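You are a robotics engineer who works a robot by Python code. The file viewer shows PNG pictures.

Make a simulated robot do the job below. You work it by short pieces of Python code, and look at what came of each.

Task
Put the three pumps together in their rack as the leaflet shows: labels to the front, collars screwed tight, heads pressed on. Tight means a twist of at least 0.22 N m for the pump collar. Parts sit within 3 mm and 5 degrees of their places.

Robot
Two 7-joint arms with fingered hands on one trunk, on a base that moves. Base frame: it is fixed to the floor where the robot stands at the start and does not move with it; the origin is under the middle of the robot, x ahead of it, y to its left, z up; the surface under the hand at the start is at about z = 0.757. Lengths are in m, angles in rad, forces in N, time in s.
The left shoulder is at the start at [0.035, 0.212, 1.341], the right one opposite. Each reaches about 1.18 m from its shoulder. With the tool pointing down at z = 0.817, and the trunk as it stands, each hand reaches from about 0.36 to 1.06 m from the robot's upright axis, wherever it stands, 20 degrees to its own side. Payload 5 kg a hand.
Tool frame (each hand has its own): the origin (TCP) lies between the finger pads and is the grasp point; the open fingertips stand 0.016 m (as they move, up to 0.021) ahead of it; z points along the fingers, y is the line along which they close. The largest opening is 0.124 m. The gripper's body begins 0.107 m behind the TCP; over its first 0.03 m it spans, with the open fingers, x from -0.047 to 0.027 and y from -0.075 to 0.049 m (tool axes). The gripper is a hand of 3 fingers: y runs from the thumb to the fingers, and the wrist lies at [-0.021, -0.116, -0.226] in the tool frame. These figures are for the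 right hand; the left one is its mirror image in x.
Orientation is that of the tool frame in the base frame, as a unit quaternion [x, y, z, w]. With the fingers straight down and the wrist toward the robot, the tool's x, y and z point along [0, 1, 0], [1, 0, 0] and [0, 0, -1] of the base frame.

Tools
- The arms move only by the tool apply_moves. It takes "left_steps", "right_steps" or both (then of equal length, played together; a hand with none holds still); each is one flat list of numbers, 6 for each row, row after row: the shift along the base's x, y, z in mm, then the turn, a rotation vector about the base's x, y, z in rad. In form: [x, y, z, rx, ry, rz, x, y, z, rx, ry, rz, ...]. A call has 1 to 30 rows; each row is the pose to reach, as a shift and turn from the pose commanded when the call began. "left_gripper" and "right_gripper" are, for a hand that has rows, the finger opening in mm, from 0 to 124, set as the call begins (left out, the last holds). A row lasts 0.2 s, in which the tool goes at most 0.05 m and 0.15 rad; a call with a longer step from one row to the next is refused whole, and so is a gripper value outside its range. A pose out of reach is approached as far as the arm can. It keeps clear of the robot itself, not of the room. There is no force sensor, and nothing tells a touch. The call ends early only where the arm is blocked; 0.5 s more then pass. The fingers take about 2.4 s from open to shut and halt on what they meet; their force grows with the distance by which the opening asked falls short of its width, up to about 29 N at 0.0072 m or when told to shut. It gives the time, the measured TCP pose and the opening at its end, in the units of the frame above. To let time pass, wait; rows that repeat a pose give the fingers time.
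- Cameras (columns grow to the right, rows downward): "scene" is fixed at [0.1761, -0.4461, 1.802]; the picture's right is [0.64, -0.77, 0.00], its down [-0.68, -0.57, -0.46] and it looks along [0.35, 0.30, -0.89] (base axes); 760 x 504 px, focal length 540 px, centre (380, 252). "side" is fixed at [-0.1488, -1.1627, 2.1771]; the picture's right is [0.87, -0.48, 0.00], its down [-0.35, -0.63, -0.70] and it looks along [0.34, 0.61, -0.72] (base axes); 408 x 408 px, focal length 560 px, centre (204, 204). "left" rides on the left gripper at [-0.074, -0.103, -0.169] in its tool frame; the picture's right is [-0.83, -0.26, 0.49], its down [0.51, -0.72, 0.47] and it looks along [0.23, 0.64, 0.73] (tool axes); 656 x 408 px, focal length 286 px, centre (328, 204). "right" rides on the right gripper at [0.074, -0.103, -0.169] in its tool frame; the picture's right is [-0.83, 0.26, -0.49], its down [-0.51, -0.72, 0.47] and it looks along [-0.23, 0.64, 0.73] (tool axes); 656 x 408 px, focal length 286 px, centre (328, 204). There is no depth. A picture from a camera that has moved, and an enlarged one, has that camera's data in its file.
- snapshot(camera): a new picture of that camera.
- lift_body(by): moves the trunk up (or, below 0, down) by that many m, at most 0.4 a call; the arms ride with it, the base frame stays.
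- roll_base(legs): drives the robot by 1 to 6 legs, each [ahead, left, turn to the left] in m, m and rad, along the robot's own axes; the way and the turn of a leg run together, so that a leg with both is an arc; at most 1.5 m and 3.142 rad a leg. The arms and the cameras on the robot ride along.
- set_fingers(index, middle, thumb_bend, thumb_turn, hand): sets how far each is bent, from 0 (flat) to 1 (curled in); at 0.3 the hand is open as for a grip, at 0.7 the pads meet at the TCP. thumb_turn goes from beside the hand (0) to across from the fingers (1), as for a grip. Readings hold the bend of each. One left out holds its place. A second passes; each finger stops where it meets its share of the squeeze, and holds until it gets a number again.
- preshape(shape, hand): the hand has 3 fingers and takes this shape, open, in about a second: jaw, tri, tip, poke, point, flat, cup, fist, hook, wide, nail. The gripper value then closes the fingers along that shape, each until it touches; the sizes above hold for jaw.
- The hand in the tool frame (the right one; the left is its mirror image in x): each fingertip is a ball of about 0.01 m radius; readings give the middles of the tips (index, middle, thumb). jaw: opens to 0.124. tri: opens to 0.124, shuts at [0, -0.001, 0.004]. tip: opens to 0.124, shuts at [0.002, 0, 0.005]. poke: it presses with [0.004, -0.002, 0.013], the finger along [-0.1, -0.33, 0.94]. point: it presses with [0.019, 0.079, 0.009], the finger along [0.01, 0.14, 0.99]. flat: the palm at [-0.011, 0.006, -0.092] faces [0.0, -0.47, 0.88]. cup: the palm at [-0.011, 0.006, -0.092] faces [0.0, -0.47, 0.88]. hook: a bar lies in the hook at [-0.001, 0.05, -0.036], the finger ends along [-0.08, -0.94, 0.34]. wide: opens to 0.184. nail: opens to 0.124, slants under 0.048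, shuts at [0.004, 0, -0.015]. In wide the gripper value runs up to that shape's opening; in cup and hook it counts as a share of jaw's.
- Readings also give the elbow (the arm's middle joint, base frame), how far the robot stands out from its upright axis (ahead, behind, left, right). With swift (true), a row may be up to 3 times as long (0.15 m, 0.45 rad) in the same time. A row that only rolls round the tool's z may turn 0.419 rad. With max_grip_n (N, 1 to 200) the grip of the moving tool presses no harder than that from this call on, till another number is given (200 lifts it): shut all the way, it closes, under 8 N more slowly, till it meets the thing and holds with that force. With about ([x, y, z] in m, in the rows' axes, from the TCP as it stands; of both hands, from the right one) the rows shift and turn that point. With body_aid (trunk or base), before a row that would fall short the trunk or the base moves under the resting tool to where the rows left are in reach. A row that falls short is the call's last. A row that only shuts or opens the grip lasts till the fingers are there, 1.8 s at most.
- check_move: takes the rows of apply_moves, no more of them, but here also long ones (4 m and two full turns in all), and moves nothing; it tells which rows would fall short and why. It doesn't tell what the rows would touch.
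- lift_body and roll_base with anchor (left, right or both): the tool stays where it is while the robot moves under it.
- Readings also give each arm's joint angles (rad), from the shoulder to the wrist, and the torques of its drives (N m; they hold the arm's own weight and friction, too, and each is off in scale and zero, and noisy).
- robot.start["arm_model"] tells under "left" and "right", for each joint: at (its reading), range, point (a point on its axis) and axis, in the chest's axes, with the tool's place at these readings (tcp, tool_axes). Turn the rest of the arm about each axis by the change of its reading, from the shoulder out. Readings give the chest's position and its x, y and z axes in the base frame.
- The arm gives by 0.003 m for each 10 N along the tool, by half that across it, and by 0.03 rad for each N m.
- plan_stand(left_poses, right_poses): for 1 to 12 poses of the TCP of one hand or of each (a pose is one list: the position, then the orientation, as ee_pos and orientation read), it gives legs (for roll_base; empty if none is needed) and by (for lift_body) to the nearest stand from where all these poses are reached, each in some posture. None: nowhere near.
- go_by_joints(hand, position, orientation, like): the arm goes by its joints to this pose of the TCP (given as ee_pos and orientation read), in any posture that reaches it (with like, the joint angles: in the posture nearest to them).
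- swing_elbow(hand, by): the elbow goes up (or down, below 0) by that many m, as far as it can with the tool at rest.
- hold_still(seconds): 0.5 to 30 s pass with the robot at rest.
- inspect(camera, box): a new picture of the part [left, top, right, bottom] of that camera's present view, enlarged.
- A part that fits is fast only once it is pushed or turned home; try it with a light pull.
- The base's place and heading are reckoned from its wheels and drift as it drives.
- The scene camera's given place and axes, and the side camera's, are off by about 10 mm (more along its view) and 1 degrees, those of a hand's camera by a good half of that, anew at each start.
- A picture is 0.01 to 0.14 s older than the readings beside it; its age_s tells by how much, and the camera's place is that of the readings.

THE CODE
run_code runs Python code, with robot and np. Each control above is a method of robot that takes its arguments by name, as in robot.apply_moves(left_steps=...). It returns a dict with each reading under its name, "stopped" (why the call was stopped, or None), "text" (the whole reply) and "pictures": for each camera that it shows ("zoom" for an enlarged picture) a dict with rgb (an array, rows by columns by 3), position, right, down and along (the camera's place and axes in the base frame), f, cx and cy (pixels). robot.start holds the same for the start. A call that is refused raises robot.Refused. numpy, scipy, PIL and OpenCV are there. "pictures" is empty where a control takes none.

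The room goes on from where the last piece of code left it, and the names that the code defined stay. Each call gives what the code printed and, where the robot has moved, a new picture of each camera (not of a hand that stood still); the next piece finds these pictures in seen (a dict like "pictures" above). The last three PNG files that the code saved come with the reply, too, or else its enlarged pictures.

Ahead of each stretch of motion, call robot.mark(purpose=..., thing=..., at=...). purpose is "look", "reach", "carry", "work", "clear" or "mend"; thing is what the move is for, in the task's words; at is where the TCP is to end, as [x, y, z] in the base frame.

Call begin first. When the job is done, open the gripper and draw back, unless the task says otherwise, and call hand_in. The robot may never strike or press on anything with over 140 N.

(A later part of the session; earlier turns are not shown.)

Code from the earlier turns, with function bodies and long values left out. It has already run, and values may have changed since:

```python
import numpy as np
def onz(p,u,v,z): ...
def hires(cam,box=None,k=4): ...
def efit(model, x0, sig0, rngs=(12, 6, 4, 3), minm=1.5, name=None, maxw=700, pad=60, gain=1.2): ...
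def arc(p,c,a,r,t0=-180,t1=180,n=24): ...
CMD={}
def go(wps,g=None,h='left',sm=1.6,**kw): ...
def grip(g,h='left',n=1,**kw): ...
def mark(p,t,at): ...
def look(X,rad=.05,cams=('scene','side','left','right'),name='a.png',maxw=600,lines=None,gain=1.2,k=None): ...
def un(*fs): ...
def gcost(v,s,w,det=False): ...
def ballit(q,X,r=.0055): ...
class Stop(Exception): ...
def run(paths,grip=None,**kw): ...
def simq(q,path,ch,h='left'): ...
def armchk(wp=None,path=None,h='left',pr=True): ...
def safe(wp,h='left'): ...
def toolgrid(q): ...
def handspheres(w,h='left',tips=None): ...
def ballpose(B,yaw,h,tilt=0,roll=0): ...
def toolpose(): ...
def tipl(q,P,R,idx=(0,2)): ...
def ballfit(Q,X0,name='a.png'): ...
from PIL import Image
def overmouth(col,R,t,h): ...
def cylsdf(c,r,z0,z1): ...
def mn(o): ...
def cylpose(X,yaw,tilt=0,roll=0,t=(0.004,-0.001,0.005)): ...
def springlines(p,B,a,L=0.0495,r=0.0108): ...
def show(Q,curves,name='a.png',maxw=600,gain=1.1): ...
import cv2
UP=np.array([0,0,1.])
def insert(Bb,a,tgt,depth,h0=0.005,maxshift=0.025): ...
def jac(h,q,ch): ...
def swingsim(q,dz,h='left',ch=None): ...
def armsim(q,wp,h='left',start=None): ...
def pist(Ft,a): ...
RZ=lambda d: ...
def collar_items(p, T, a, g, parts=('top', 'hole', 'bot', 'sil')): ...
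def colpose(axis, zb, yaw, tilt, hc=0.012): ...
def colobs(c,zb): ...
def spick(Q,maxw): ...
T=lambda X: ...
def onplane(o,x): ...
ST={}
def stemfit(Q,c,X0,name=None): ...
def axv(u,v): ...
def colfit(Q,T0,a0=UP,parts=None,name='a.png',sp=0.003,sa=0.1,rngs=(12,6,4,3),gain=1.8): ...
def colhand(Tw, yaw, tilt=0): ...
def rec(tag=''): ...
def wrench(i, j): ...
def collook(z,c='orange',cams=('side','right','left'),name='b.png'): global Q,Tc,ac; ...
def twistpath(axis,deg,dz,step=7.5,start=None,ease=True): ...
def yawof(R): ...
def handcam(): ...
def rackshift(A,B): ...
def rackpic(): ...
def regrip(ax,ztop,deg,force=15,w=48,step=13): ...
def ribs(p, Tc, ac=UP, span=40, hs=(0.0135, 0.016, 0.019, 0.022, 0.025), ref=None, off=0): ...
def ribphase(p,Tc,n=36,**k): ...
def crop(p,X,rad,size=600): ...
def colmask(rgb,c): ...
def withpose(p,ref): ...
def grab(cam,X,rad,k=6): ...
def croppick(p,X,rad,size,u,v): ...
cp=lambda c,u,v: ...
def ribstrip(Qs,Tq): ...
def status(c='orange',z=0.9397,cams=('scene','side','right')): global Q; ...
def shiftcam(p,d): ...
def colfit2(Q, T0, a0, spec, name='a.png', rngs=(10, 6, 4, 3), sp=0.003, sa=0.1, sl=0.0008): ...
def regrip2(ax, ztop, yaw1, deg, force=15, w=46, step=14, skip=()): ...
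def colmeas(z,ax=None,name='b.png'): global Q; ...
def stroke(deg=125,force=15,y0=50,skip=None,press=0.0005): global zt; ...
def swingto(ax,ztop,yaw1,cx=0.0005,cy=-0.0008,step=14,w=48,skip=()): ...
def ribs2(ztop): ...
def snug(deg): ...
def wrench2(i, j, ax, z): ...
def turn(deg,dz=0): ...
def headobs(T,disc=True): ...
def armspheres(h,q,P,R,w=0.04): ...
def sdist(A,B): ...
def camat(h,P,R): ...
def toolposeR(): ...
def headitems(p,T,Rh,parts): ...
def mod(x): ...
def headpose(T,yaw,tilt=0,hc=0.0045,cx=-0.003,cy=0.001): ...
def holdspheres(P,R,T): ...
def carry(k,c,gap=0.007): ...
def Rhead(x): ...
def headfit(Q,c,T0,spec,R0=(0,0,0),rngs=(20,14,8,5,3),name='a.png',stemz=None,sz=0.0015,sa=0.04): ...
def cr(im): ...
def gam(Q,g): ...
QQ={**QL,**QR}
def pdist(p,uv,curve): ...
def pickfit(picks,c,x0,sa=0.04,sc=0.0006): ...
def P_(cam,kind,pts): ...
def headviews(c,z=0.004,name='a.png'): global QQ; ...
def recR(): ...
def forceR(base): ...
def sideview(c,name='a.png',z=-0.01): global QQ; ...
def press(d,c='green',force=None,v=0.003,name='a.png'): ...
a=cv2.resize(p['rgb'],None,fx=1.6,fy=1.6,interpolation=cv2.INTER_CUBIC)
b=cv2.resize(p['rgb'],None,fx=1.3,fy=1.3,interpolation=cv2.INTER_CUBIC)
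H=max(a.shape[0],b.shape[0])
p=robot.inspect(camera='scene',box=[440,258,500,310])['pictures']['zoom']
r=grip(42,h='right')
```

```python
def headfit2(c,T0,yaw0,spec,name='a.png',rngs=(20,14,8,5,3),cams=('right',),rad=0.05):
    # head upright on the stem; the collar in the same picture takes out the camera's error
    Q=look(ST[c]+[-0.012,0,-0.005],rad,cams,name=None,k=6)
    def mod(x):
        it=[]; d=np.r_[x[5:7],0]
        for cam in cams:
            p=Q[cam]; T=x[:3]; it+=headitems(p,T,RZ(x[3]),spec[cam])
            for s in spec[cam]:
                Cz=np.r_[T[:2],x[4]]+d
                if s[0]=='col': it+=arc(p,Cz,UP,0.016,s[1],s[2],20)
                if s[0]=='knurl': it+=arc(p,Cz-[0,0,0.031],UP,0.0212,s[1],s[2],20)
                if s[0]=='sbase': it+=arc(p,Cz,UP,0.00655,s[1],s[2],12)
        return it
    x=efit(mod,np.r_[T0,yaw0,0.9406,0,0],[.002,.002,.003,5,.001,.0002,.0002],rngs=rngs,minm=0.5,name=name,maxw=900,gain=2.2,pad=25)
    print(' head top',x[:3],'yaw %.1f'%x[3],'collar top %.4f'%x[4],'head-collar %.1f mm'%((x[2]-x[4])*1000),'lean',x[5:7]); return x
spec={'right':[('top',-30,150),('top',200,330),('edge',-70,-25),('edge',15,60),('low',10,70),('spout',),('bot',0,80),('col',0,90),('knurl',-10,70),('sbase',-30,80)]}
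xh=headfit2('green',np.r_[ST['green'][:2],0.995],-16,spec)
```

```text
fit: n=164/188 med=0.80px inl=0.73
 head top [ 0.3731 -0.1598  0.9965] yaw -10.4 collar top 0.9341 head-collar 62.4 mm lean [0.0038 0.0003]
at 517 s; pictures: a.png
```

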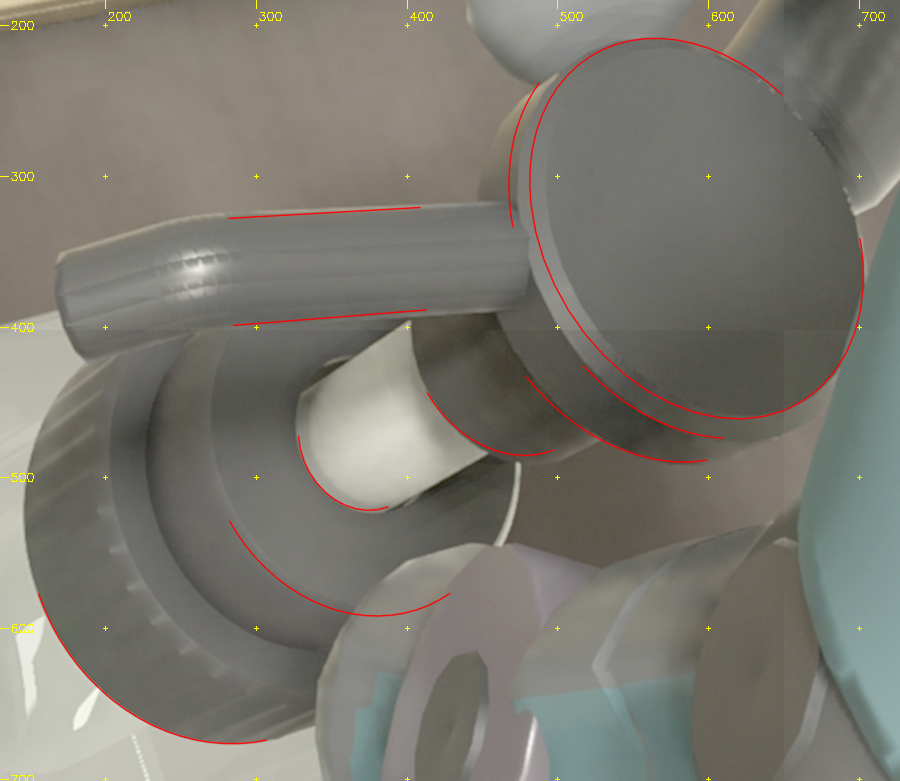

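```python
def headfit3(c,z0,yaw0,spec,name='a.png',rngs=(20,14,8,5,3),rad=0.05):
    Q=look(ST[c]+[-0.012,0,-0.005],rad,('right',),name=None,k=6); p=Q['right']
    def mod(x):
        it=headitems(p,np.r_[x[:2],x[2]],RZ(x[3]),spec['right']); Cz=np.r_[x[:2],0.9406]
        for s in spec['right']:
            if s[0]=='col': it+=arc(p,Cz,UP,0.016,s[1],s[2],20)
            if s[0]=='knurl': it+=arc(p,Cz-[0,0,0.031],UP,0.0212,s[1],s[2],20)
            if s[0]=='sbase': it+=arc(p,Cz,UP,0.00655,s[1],s[2],12)
        return it
    x=efit(mod,np.r_[ST[c][:2],z0,yaw0],[.002,.002,.003,5],rngs=rngs,minm=0.5,name=name,maxw=900,gain=2.2,pad=25)
    print(' head top',x[:3],'yaw %.1f'%x[3]); return x
xh=headfit3('green',0.995,-12,spec)
```

```text
fit: n=164/188 med=0.86px inl=0.71
 head top [ 0.374  -0.1598  0.9956] yaw -10.6
at 517 s; pictures: a.png
```

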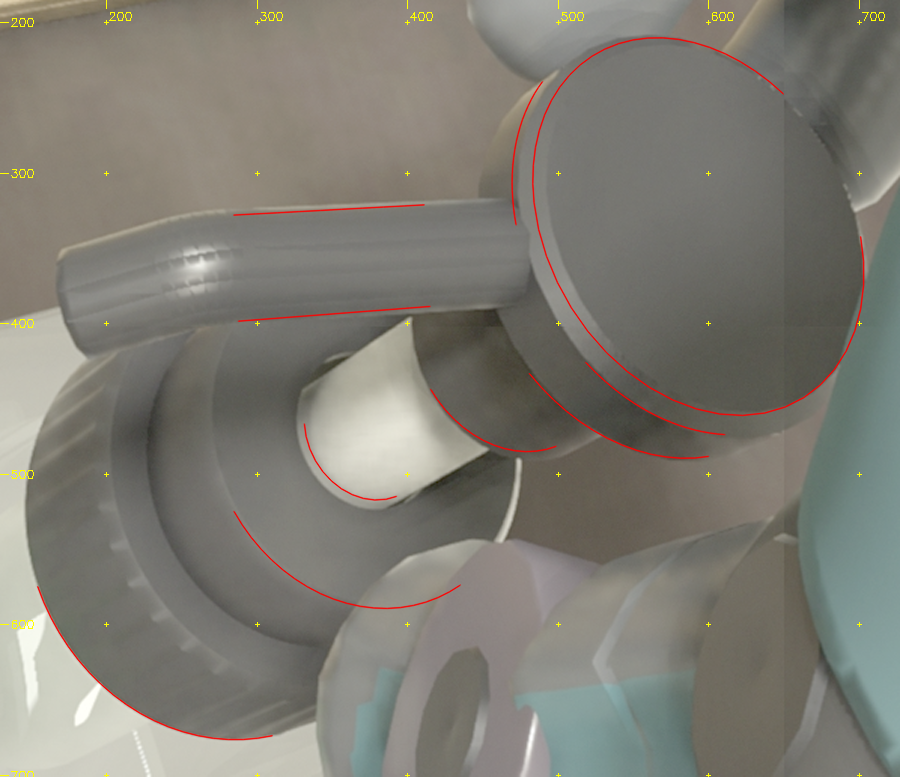

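```python
p=hires('scene',[452,264,486,306],6); im=p['rgb']; print(im.shape)
Image.fromarray(cv2.resize(im,None,fx=5.5,fy=5.5,interpolation=cv2.INTER_CUBIC)).save('a.png')
p=hires('right',[415,325,470,385],6); im=p['rgb']; print(im.shape)
Image.fromarray(cv2.resize(im,None,fx=4,fy=4,interpolation=cv2.INTER_CUBIC)).save('b.png')
```

```text
(252, 204, 3)
(360, 330, 3)
at 517 s; pictures: a.png, b.png
```

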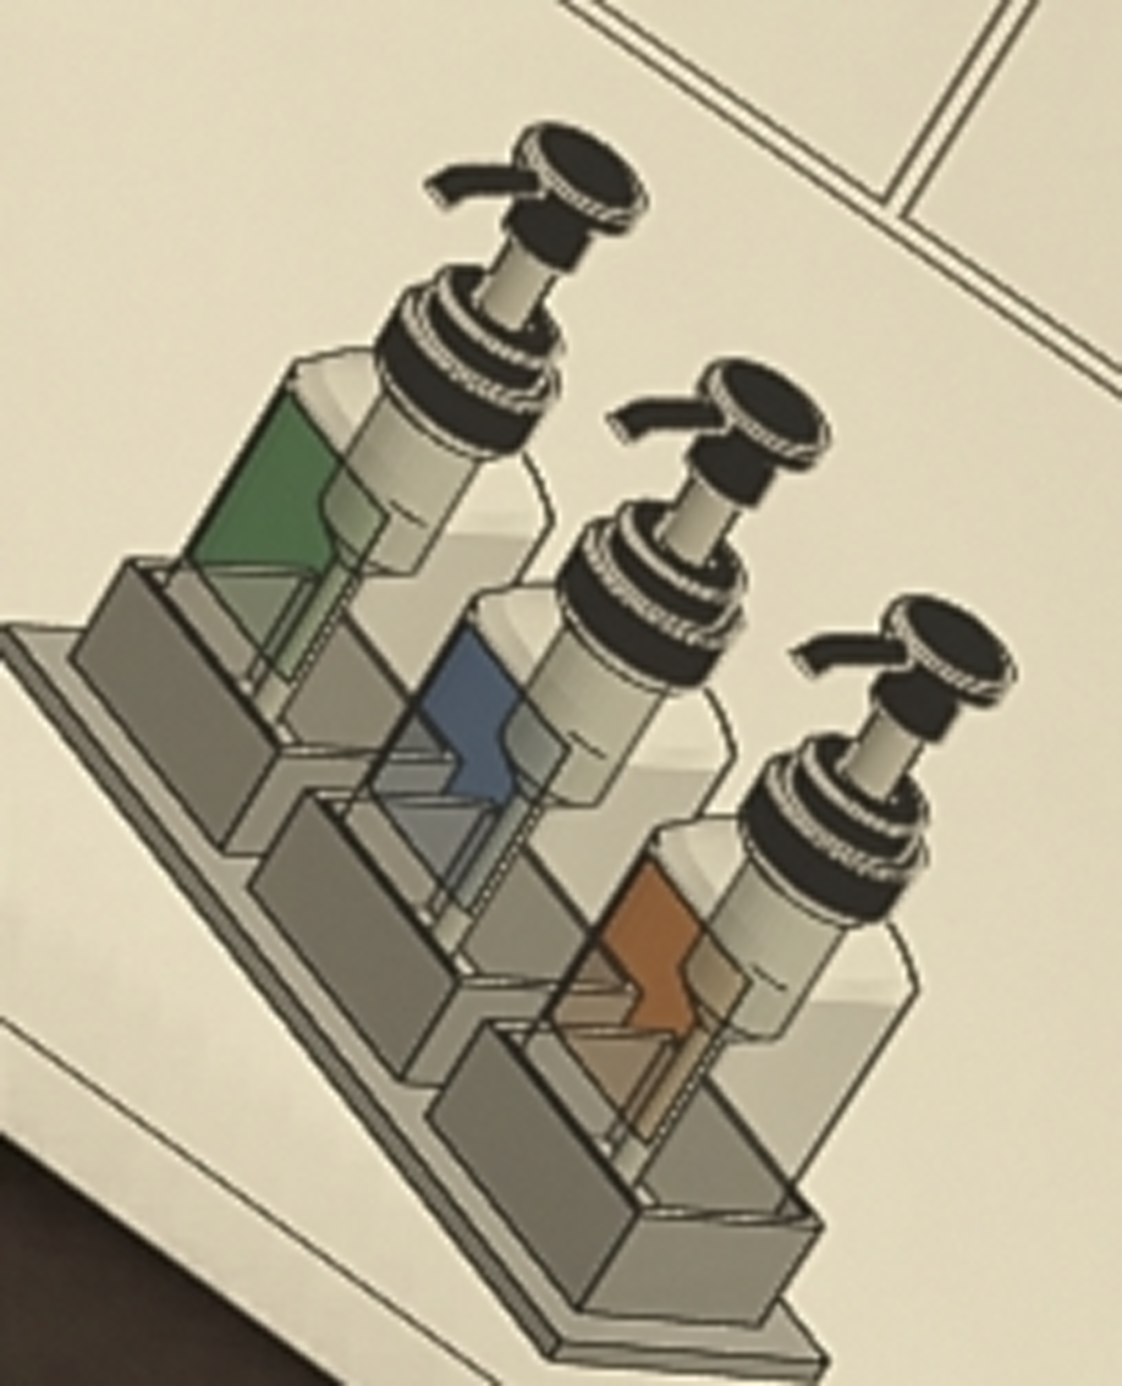

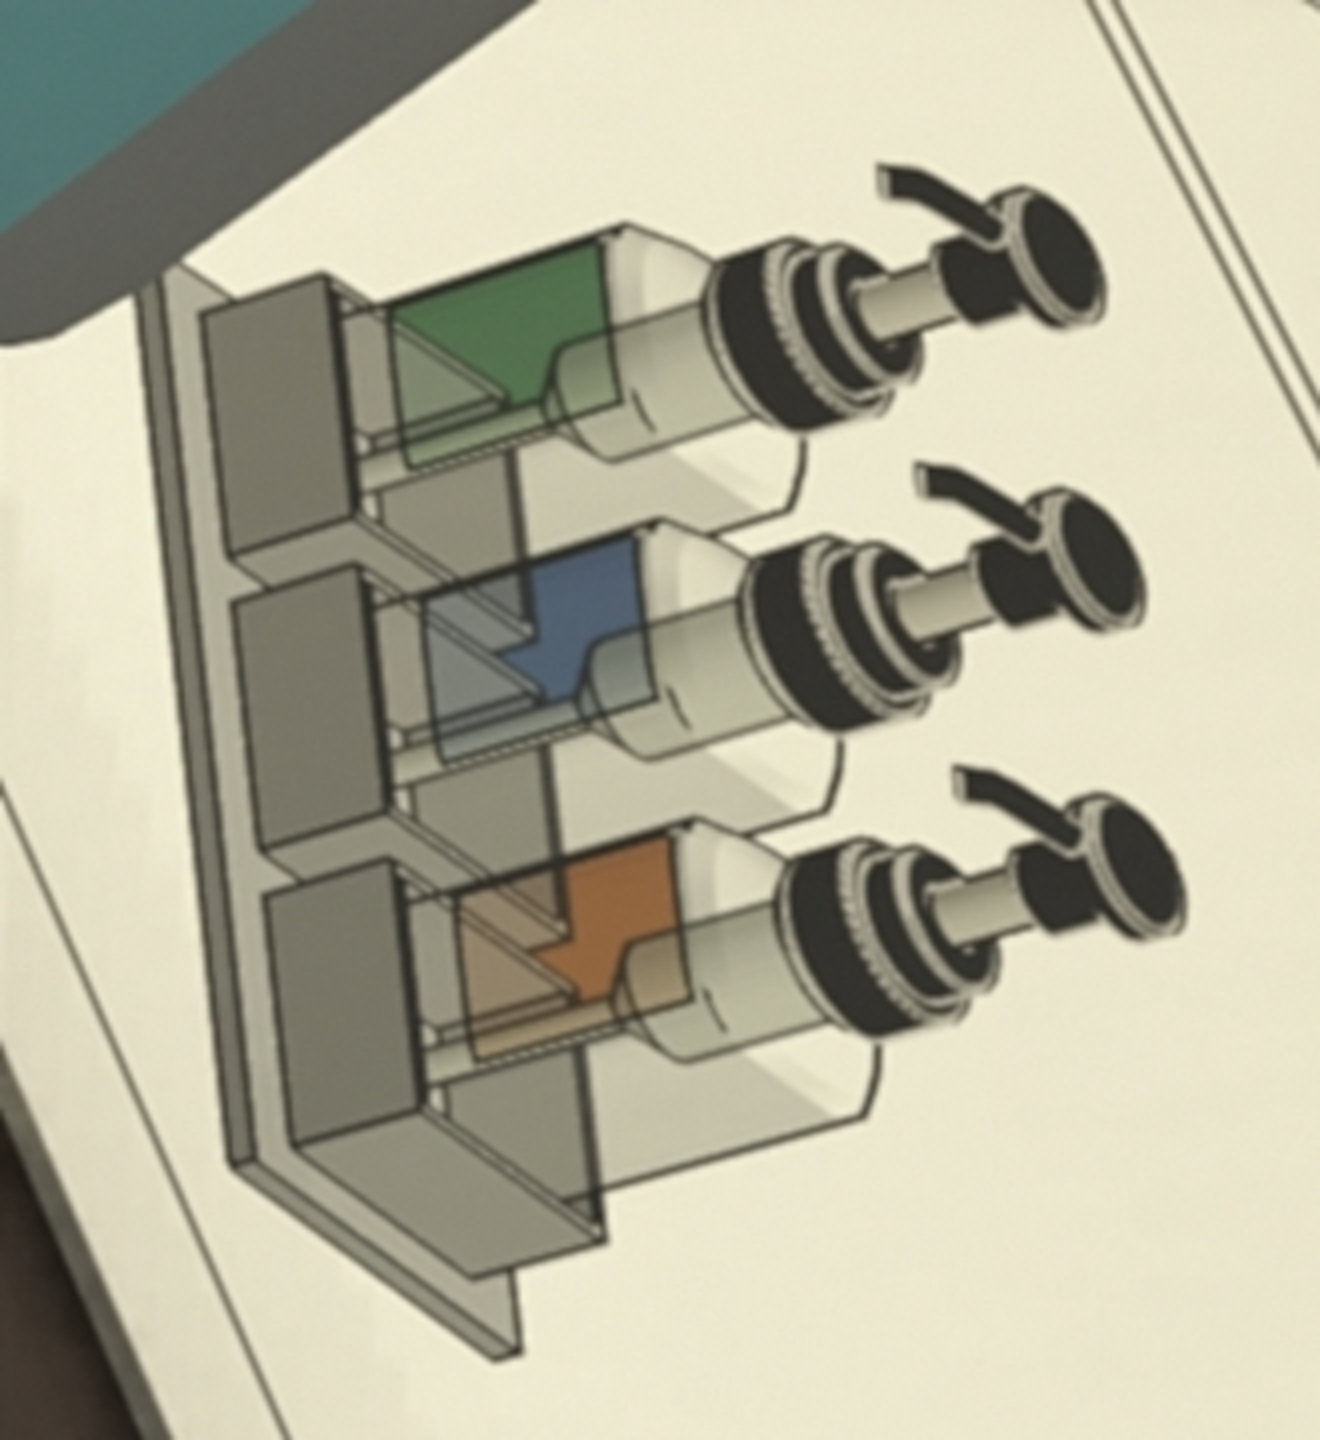

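```python
P,R=CMD['right']
mark('mend','pump head on the green bottle',[P[0],P[1],0.995])
go([(np.r_[P[:2]+[0.0003,0.0006],0.9945],R,0.006)],h='right')
r=grip(0,h='right',max_grip_n=8); print(r['right_fingertips'])
def twistR(ax,deg,dz=0,dxy=(0,0),n=3):
    P,R=CMD['right']; A=np.r_[ax[:2],0]
    return [(A+RZ(deg*t)@(P-A)+np.r_[dxy[0],dxy[1],dz]*t,RZ(deg*t)@R) for t in np.arange(1,n+1)/n]
axc=CMD['right'][0]+CMD['right'][1]@np.array([-0.001,0.001,0])
r=run({'right':twistR(axc,10.0)})
spec={'right':[('top',-30,25),('top',170,330),('edge',-70,-20),('edge',15,35),('low',-75,-30),('spout',),('col',0,90),('knurl',-10,70),('sbase',-10,70)]}
xh=headfit3('green',0.9955,-1,spec)
```

```text
right t=518.5 stopped None pos [ 0.3733 -0.1617  0.9947] err mm [1.1 1.  0.2] rot err [ 0.0019 -0.0007  0.001 ] w 0.042 q [ 0.94  0.71 -0.85  2.26  0.86 -1.37  0.33]
   elbow [0.2765, 0.3455, 1.3263] out [0.872, 0.26, 0.565, 0.597]
right t=519.8 stopped None pos [ 0.3734 -0.1616  0.9951] err mm [1.2 1.1 0.6] rot err [ 0.0019 -0.0007  0.001 ] w 0.0242 q [ 0.94  0.71 -0.85  2.26  0.86 -1.37  0.33]
   elbow [0.2765, 0.3455, 1.3263] out [0.872, 0.26, 0.565, 0.597]
[[0.008, 0.0202, 0.0056], [-0.0145, 0.0174, 0.0043], [-0.0007, -0.0267, 0.0044]]
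right t=520.8 stopped None pos [ 0.3731 -0.1615  0.9952] err mm [0.9 1.4 0.7] rot err [-0.0011 -0.0038  0.0036] w 0.0231 q [ 0.97  0.73 -0.86  2.22  1.   -1.31  0.14]
   elbow [0.2765, 0.3455, 1.3263] out [0.872, 0.26, 0.565, 0.603]
 fit: n=147/174 med=1.07px inl=0.60
 head top [ 0.3757 -0.1616  0.9922] yaw -3.0
at 521 s; pictures: scene, right, side, a.png
```

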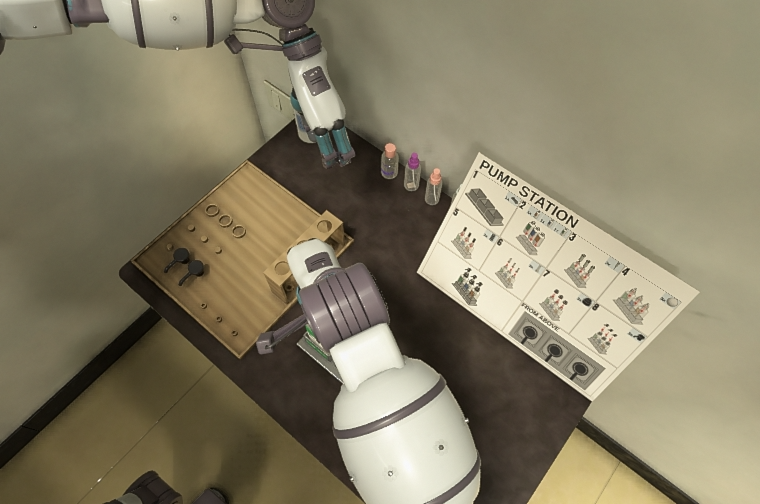

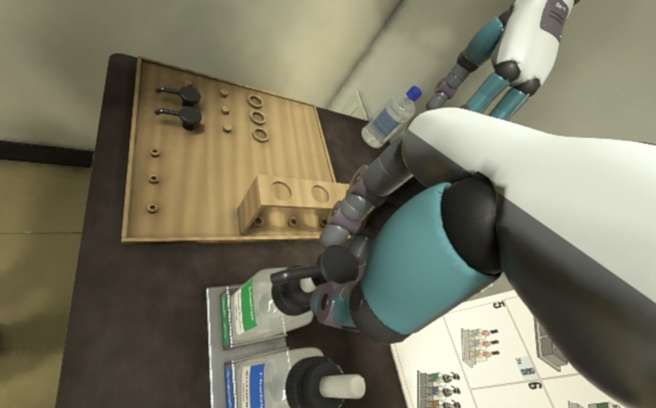

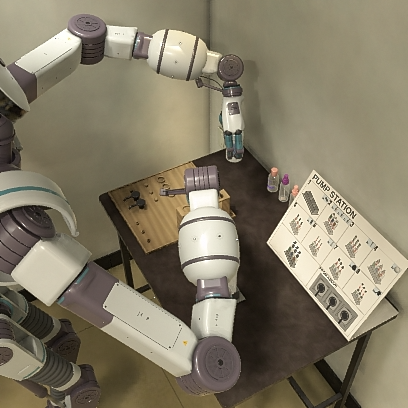

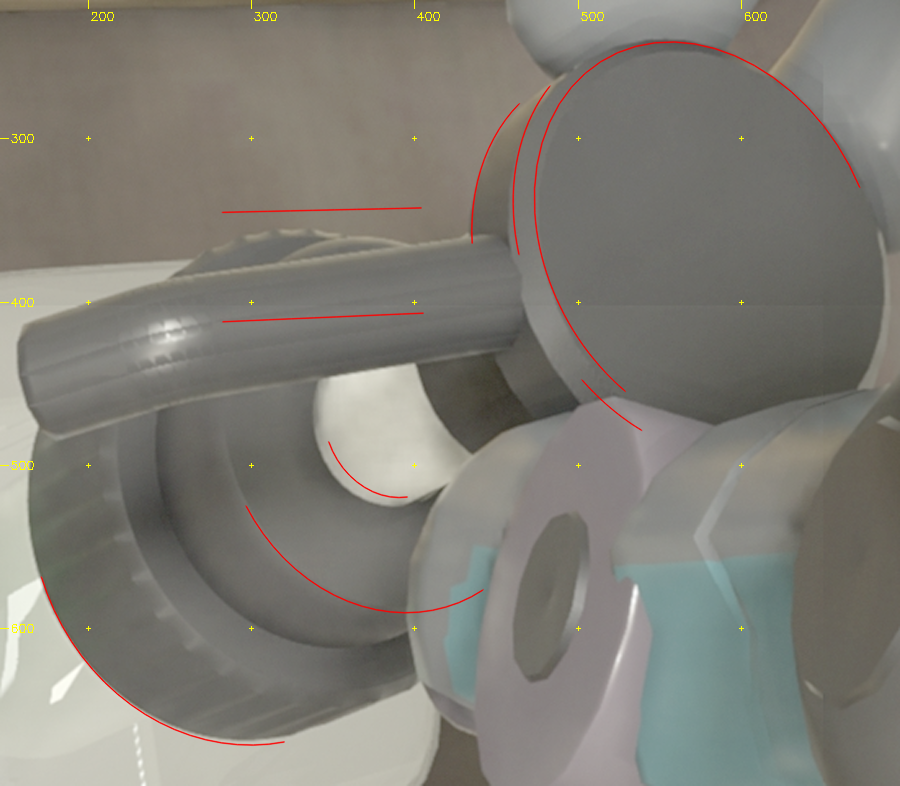

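```python
xh=headfit3('green',0.9945,5,spec)
sideview('green','b.png')
```

```text
fit: n=157/174 med=1.20px inl=0.59
 head top [ 0.3757 -0.1616  0.9922] yaw 4.2
at 521 s; pictures: a.png, b.png
```

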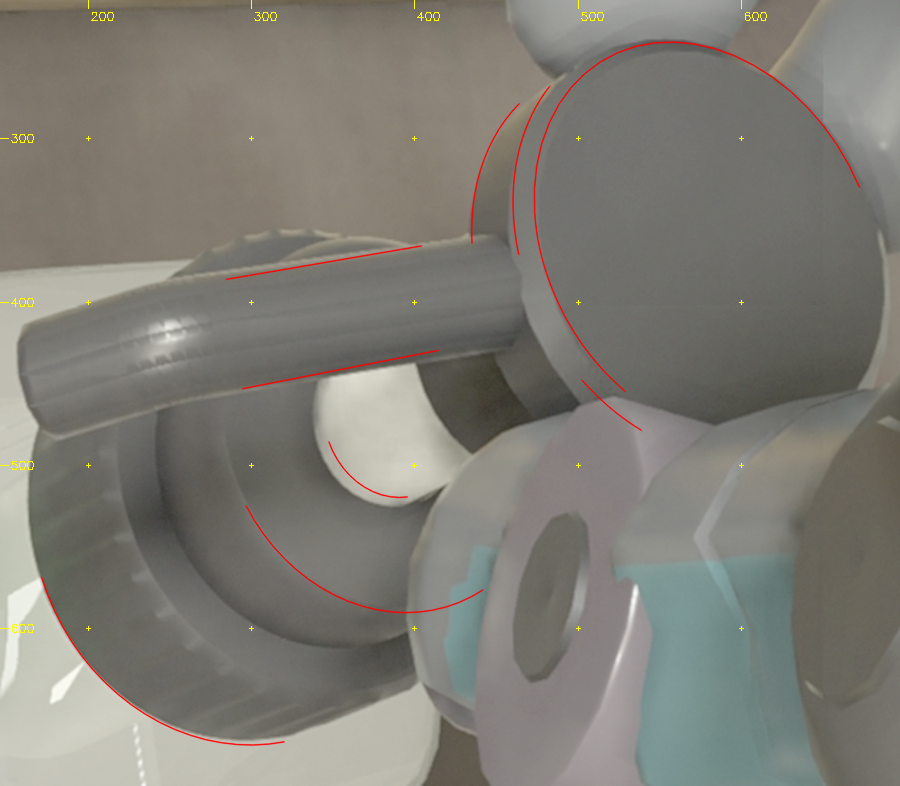

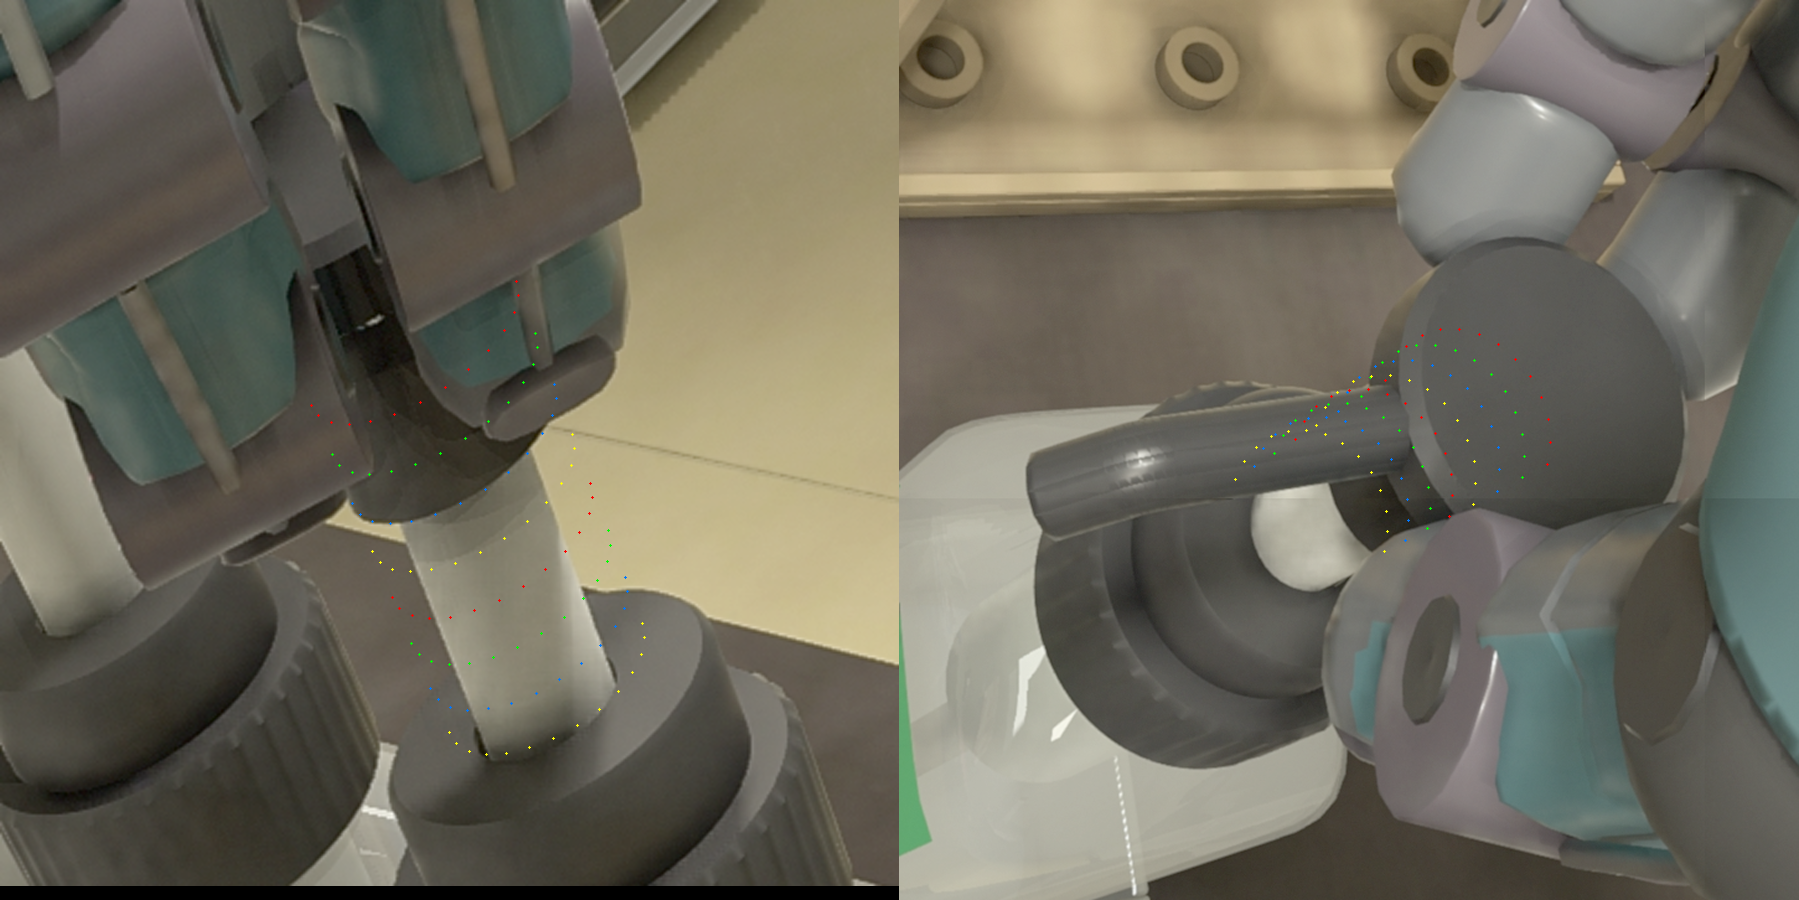

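```python
pk=spick(QQ,900)
a_=onz(*pk('right',905,175),0.772); b_=onz(*pk('right',1392,172),0.772); print('tray edge heading',np.degrees(np.arctan2((b_-a_)[1],(b_-a_)[0])))
def collarL(c,name=None,z0=0.9406):
    # collar's apparent height in the resting left camera, at the stem's place
    Q=look(np.r_[ST[c][:2],0.93],0.035,('left',),name=None,k=6); p=Q['left']
    n=np.array(p['position'])-ST[c]; n[2]=0; n/=np.linalg.norm(n); s=np.array([-n[1],n[0],0])
    def mod(x):
        C=np.r_[ST[c][:2],x[1]]+s*x[0]
        return arc(p,C,UP,0.016,-90,100,30)+arc(p,C-[0,0,0.011],UP,0.021,-80,80,24)+arc(p,C-[0,0,0.031],UP,0.0212,-60,60,20)
    x=efit(mod,[0,z0],[.002,.003],rngs=(16,10,6,3),minm=0.4,name=name,maxw=700,gain=2.2,pad=25); print(' collar lateral %.1f mm, height %.4f'%(x[0]*1000,x[1])); return x
collarL('green')
BASE=recR()
mark('work','pump head on the green bottle',CMD['right'][0])
axc=CMD['right'][0]+CMD['right'][1]@np.array([-0.002,-0.002,0])
r=run({'right':twistR(axc,-5.0,0.004,(0.001,0.002))}); forceR(BASE)
collarL('green','a.png',0.943); sideview('green','b.png')
```

```text
tray edge heading -0.38063022269835006
 fit: n=72/74 med=0.94px inl=0.75
 collar lateral -1.1 mm, height 0.9410
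right t=521.7 stopped None pos [ 0.3741 -0.1599  0.9993] err mm [0.6 1.  0.8] rot err [ 0.      0.     -0.0015] w 0.0231 q [ 0.96  0.72 -0.85  2.24  0.93 -1.35  0.24]
   elbow [0.2765, 0.3455, 1.3263] out [0.872, 0.26, 0.565, 0.598]
  force on the thing [ 0.2  0.6 -0.6 -0.1 -0.1 -0.1] dz mm 0.8 [[0.008, 0.0202, 0.0056], [-0.0145, 0.0174, 0.0043], [0.0002, -0.0255, 0.0037]]
 fit: n=74/74 med=0.98px inl=0.73
 collar lateral -0.6 mm, height 0.9394
at 522 s; pictures: scene, right, side, a.png, b.png
```

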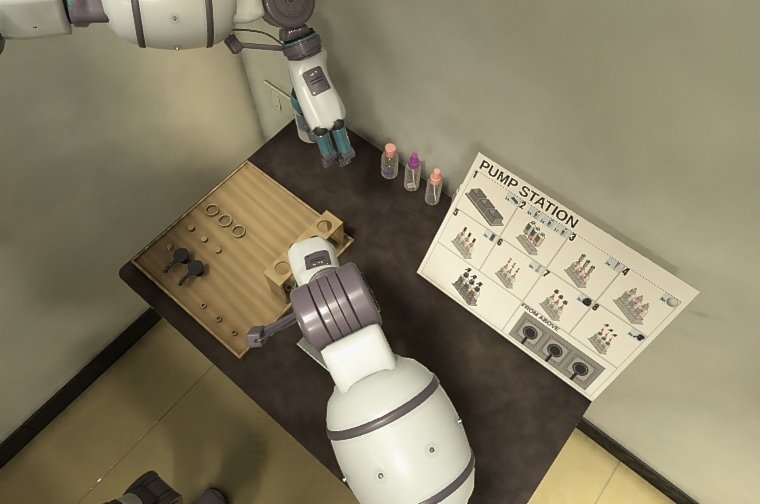

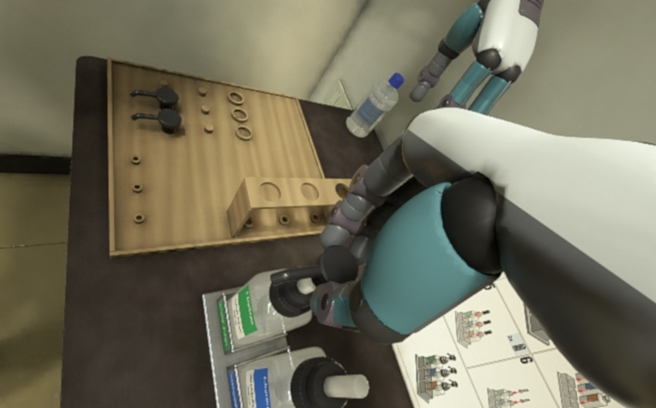

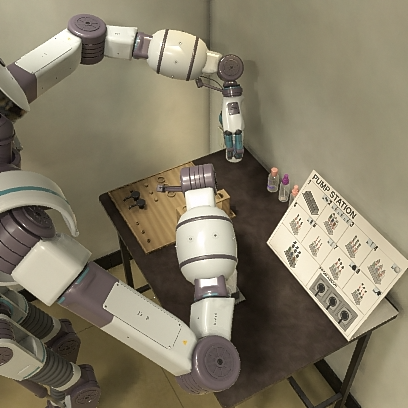

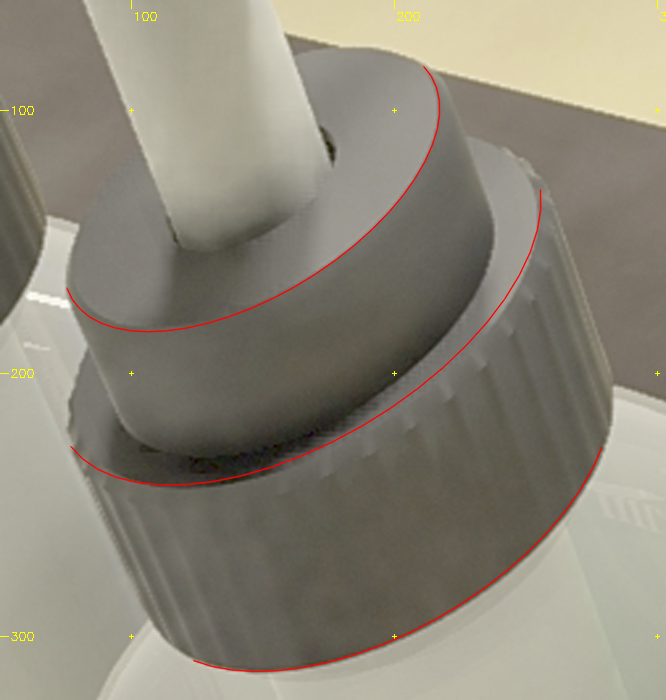

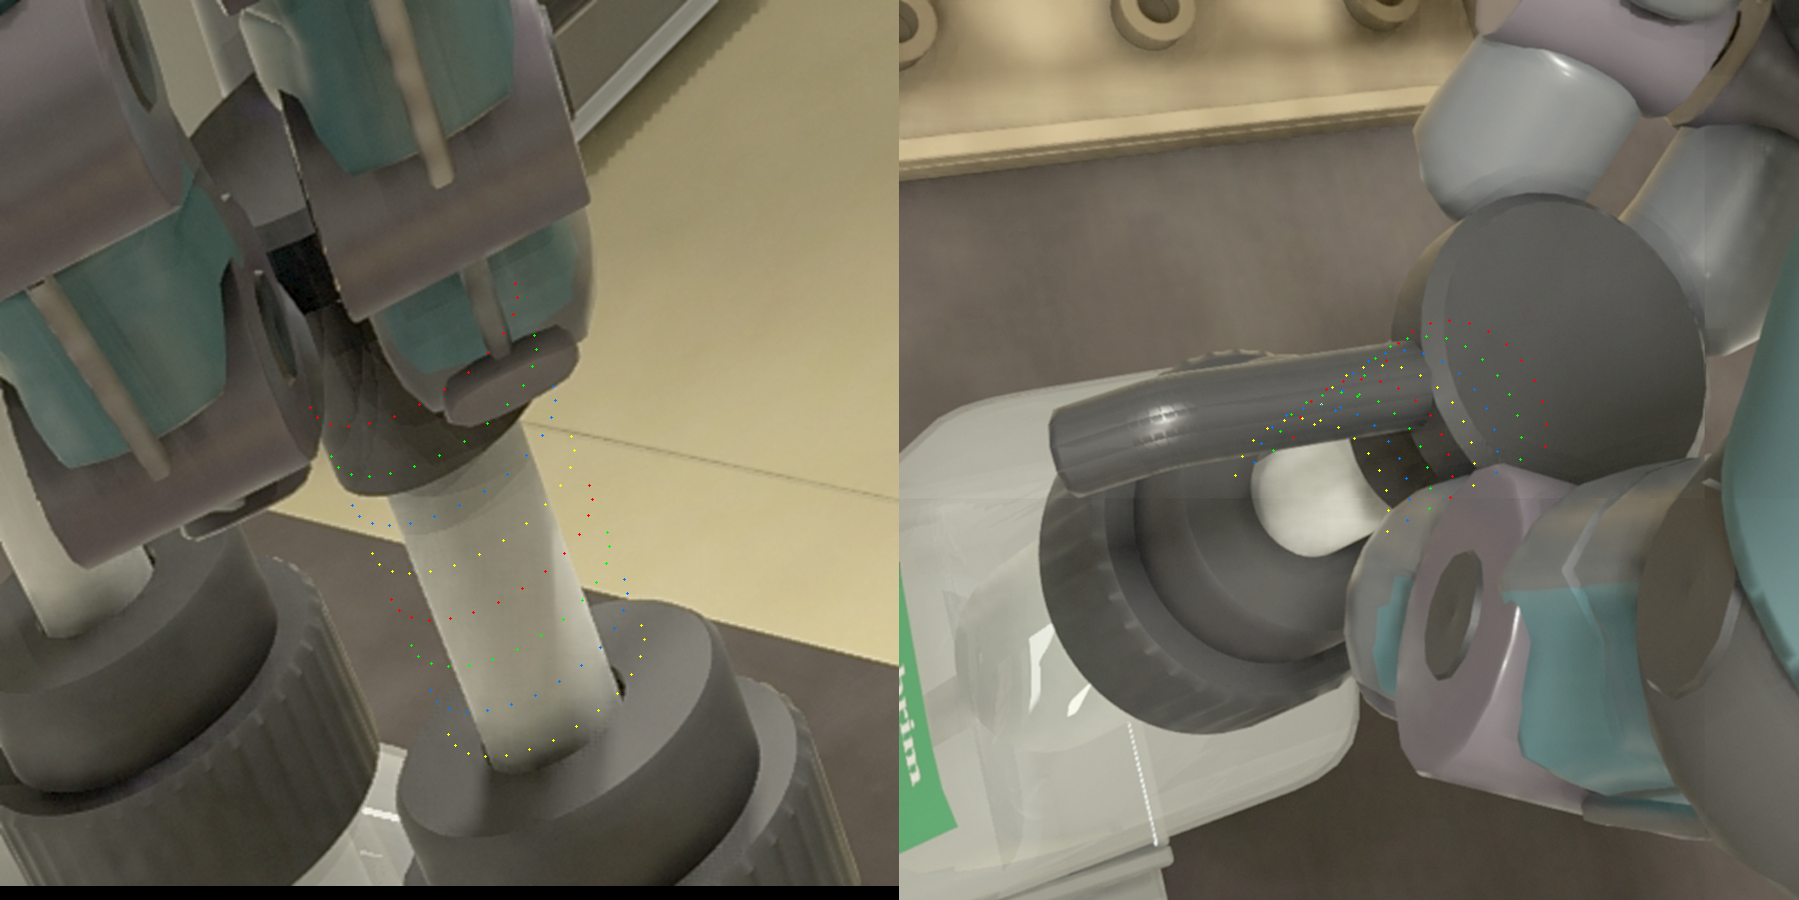

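```python
P,R=CMD['right']
go([(P-[0,0,0.004],R,0.002)],h='right'); forceR(BASE); sideview('green','b.png')
xh=headfit3('green',0.9945,-1,spec)
```

```text
right t=522.8 stopped None pos [ 0.3746 -0.1601  0.9953] err mm [1.1 0.8 0.8] rot err [ 0.      0.     -0.0015] w 0.0231 q [ 0.96  0.72 -0.85  2.23  0.92 -1.34  0.24]
   elbow [0.2765, 0.3455, 1.3263] out [0.872, 0.26, 0.565, 0.598]
  force on the thing [ 0.6  0.4 -0.5 -0.  -0.1 -0.1] dz mm 0.8 [[0.008, 0.0202, 0.0056], [-0.0145, 0.0174, 0.0043], [-0.0007, -0.0255, 0.0045]]
 fit: n=157/174 med=1.11px inl=0.61
 head top [ 0.3757 -0.161   0.9933] yaw -1.6
at 523 s; pictures: scene, right, side, b.png, a.png
```

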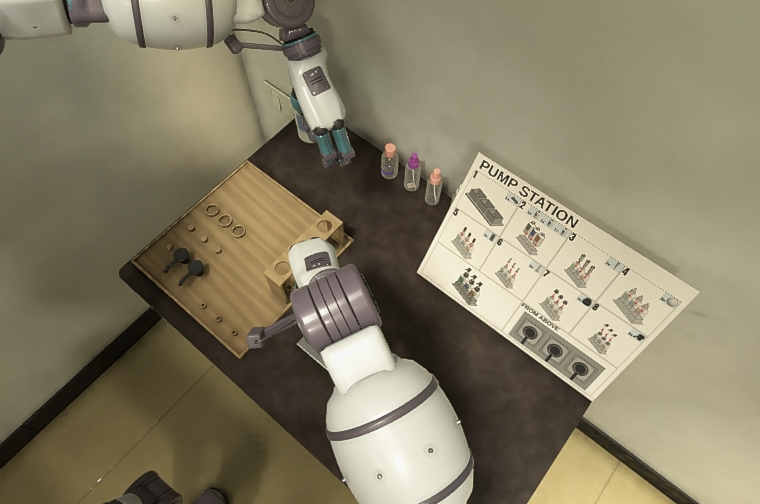

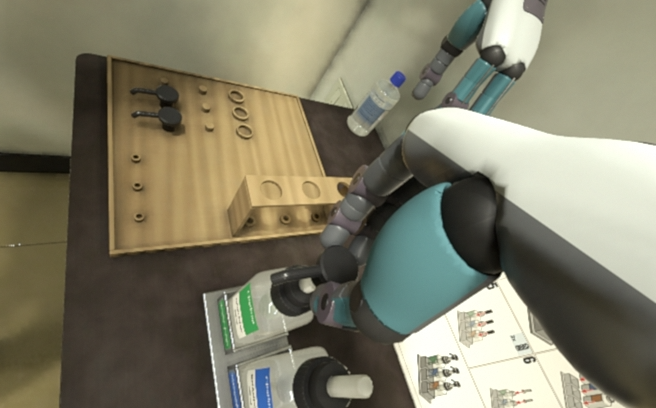

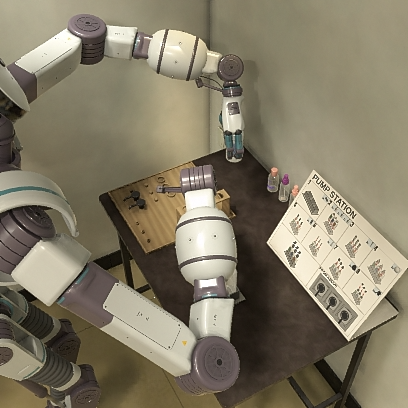

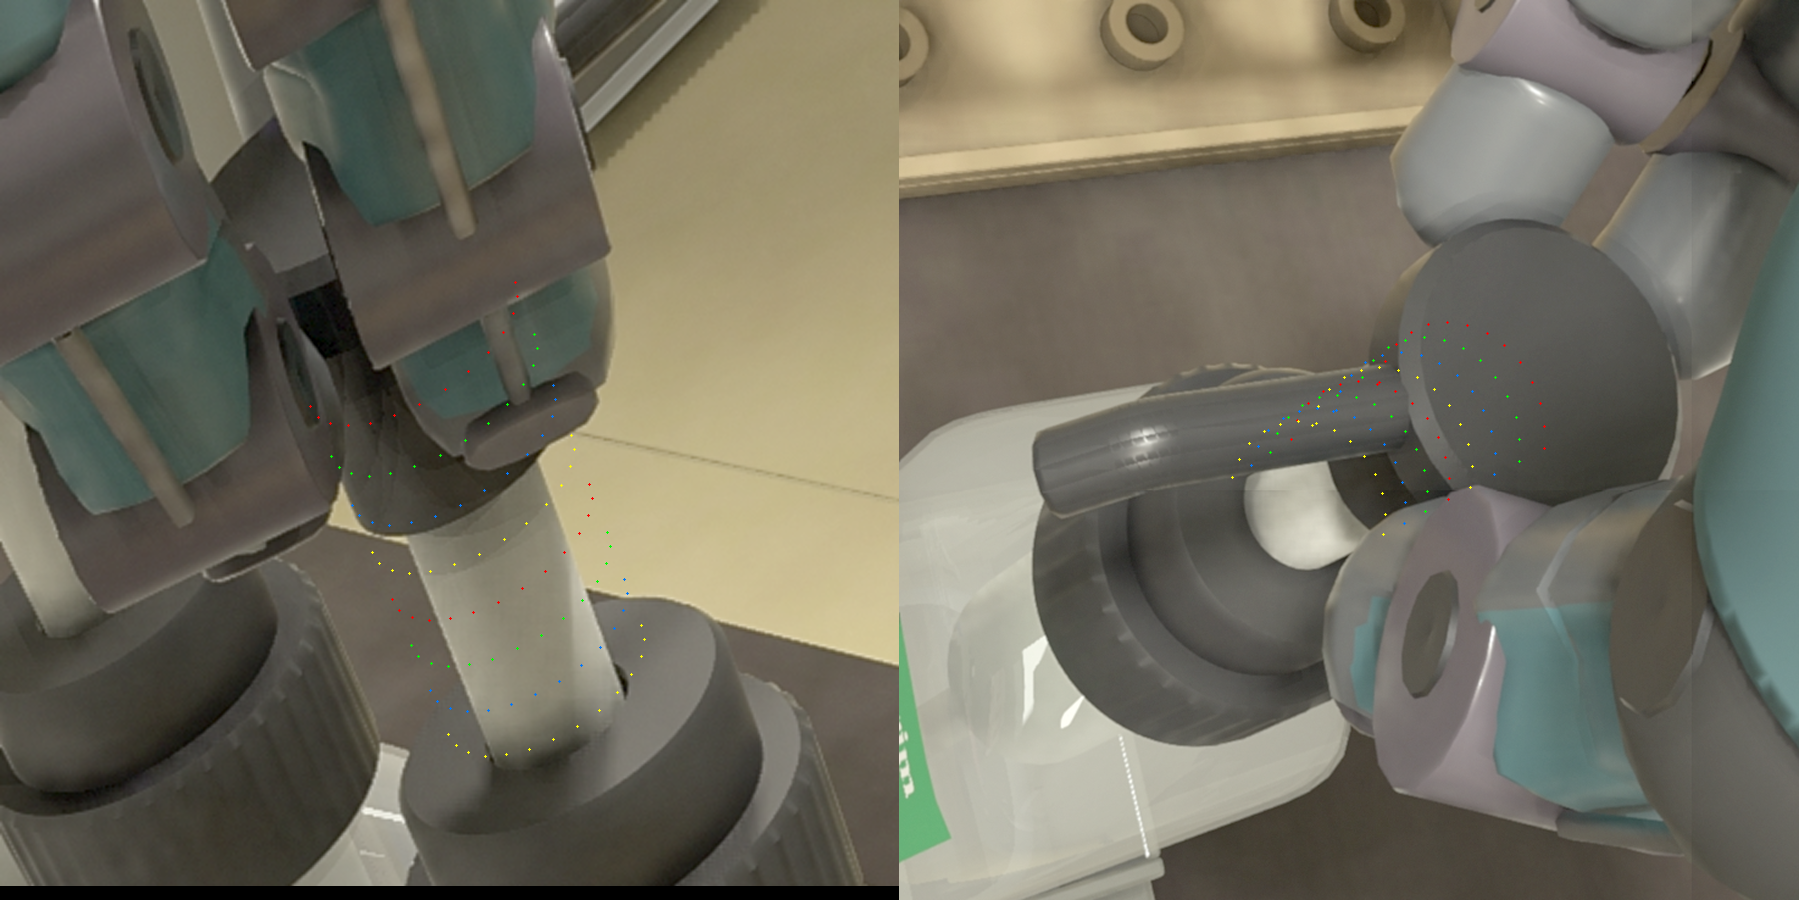

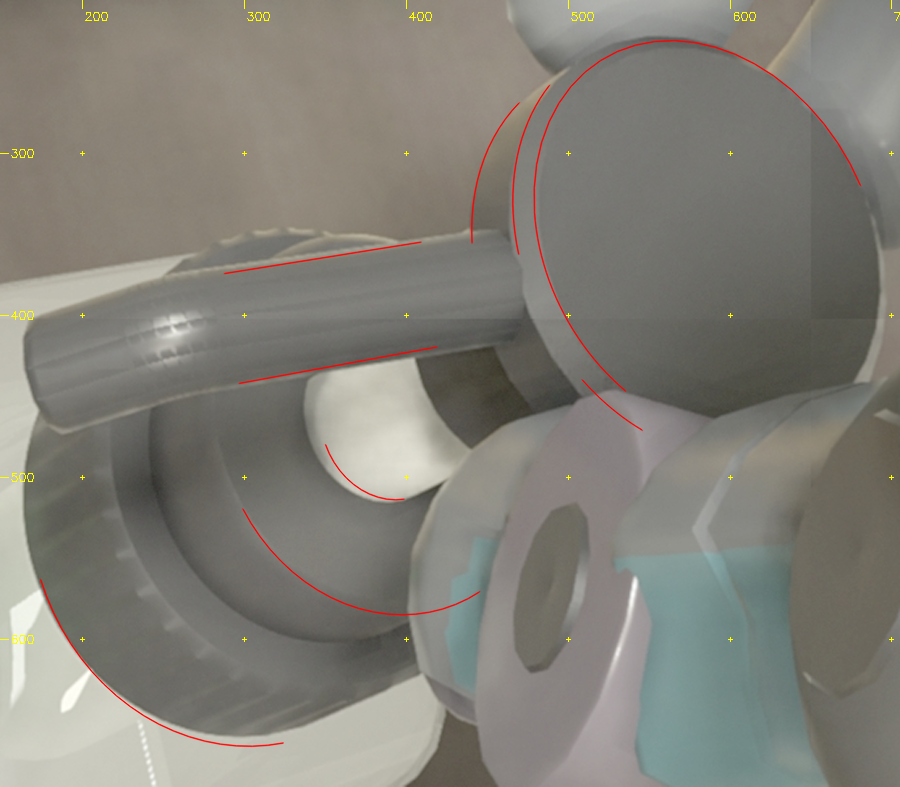

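```python
P,R=CMD['right']
go([(P-[0,0,0.002],R,0.002)],h='right'); forceR(BASE)
mark('clear','pump head on the green bottle',P+[0,0,0.04])
grip(42,h='right')
specO={'right':[('top',-30,150),('top',200,330),('edge',-70,-25),('edge',15,60),('low',10,70),('spout',),('bot',0,80),('col',0,90),('knurl',-10,70),('sbase',-10,80)]}
xh=headfit3('green',0.996,-1,specO); collarL('green')
```

```text
right t=523.9 stopped None pos [ 0.3747 -0.16    0.9948] err mm [1.2 0.9 2.3] rot err [ 0.      0.     -0.0015] w 0.0218 q [ 0.96  0.72 -0.86  2.23  0.92 -1.34  0.24]
   elbow [0.2765, 0.3455, 1.3263] out [0.872, 0.26, 0.565, 0.598]
  force on the thing [ 0.1  0.7 -3.5 -0.1 -0.1 -0.1] dz mm 2.3 [[0.0086, 0.019, 0.0055], [-0.0152, 0.0192, 0.0051], [-0.0007, -0.0255, 0.0045]]
right t=525.2 stopped None pos [ 0.375  -0.159   0.9929] err mm [1.5 1.9 0.4] rot err [ 0.      0.     -0.0015] w 0.0417 q [ 0.96  0.72 -0.86  2.23  0.92 -1.34  0.24]
   elbow [0.2765, 0.3455, 1.3263] out [0.872, 0.26, 0.565, 0.599]
 fit: n=166/188 med=0.61px inl=0.69
 head top [ 0.3745 -0.16    0.9954] yaw -1.7
 fit: n=74/74 med=0.88px inl=0.76
 collar lateral -0.2 mm, height 0.9396
at 525 s; pictures: scene, right, side, a.png
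```

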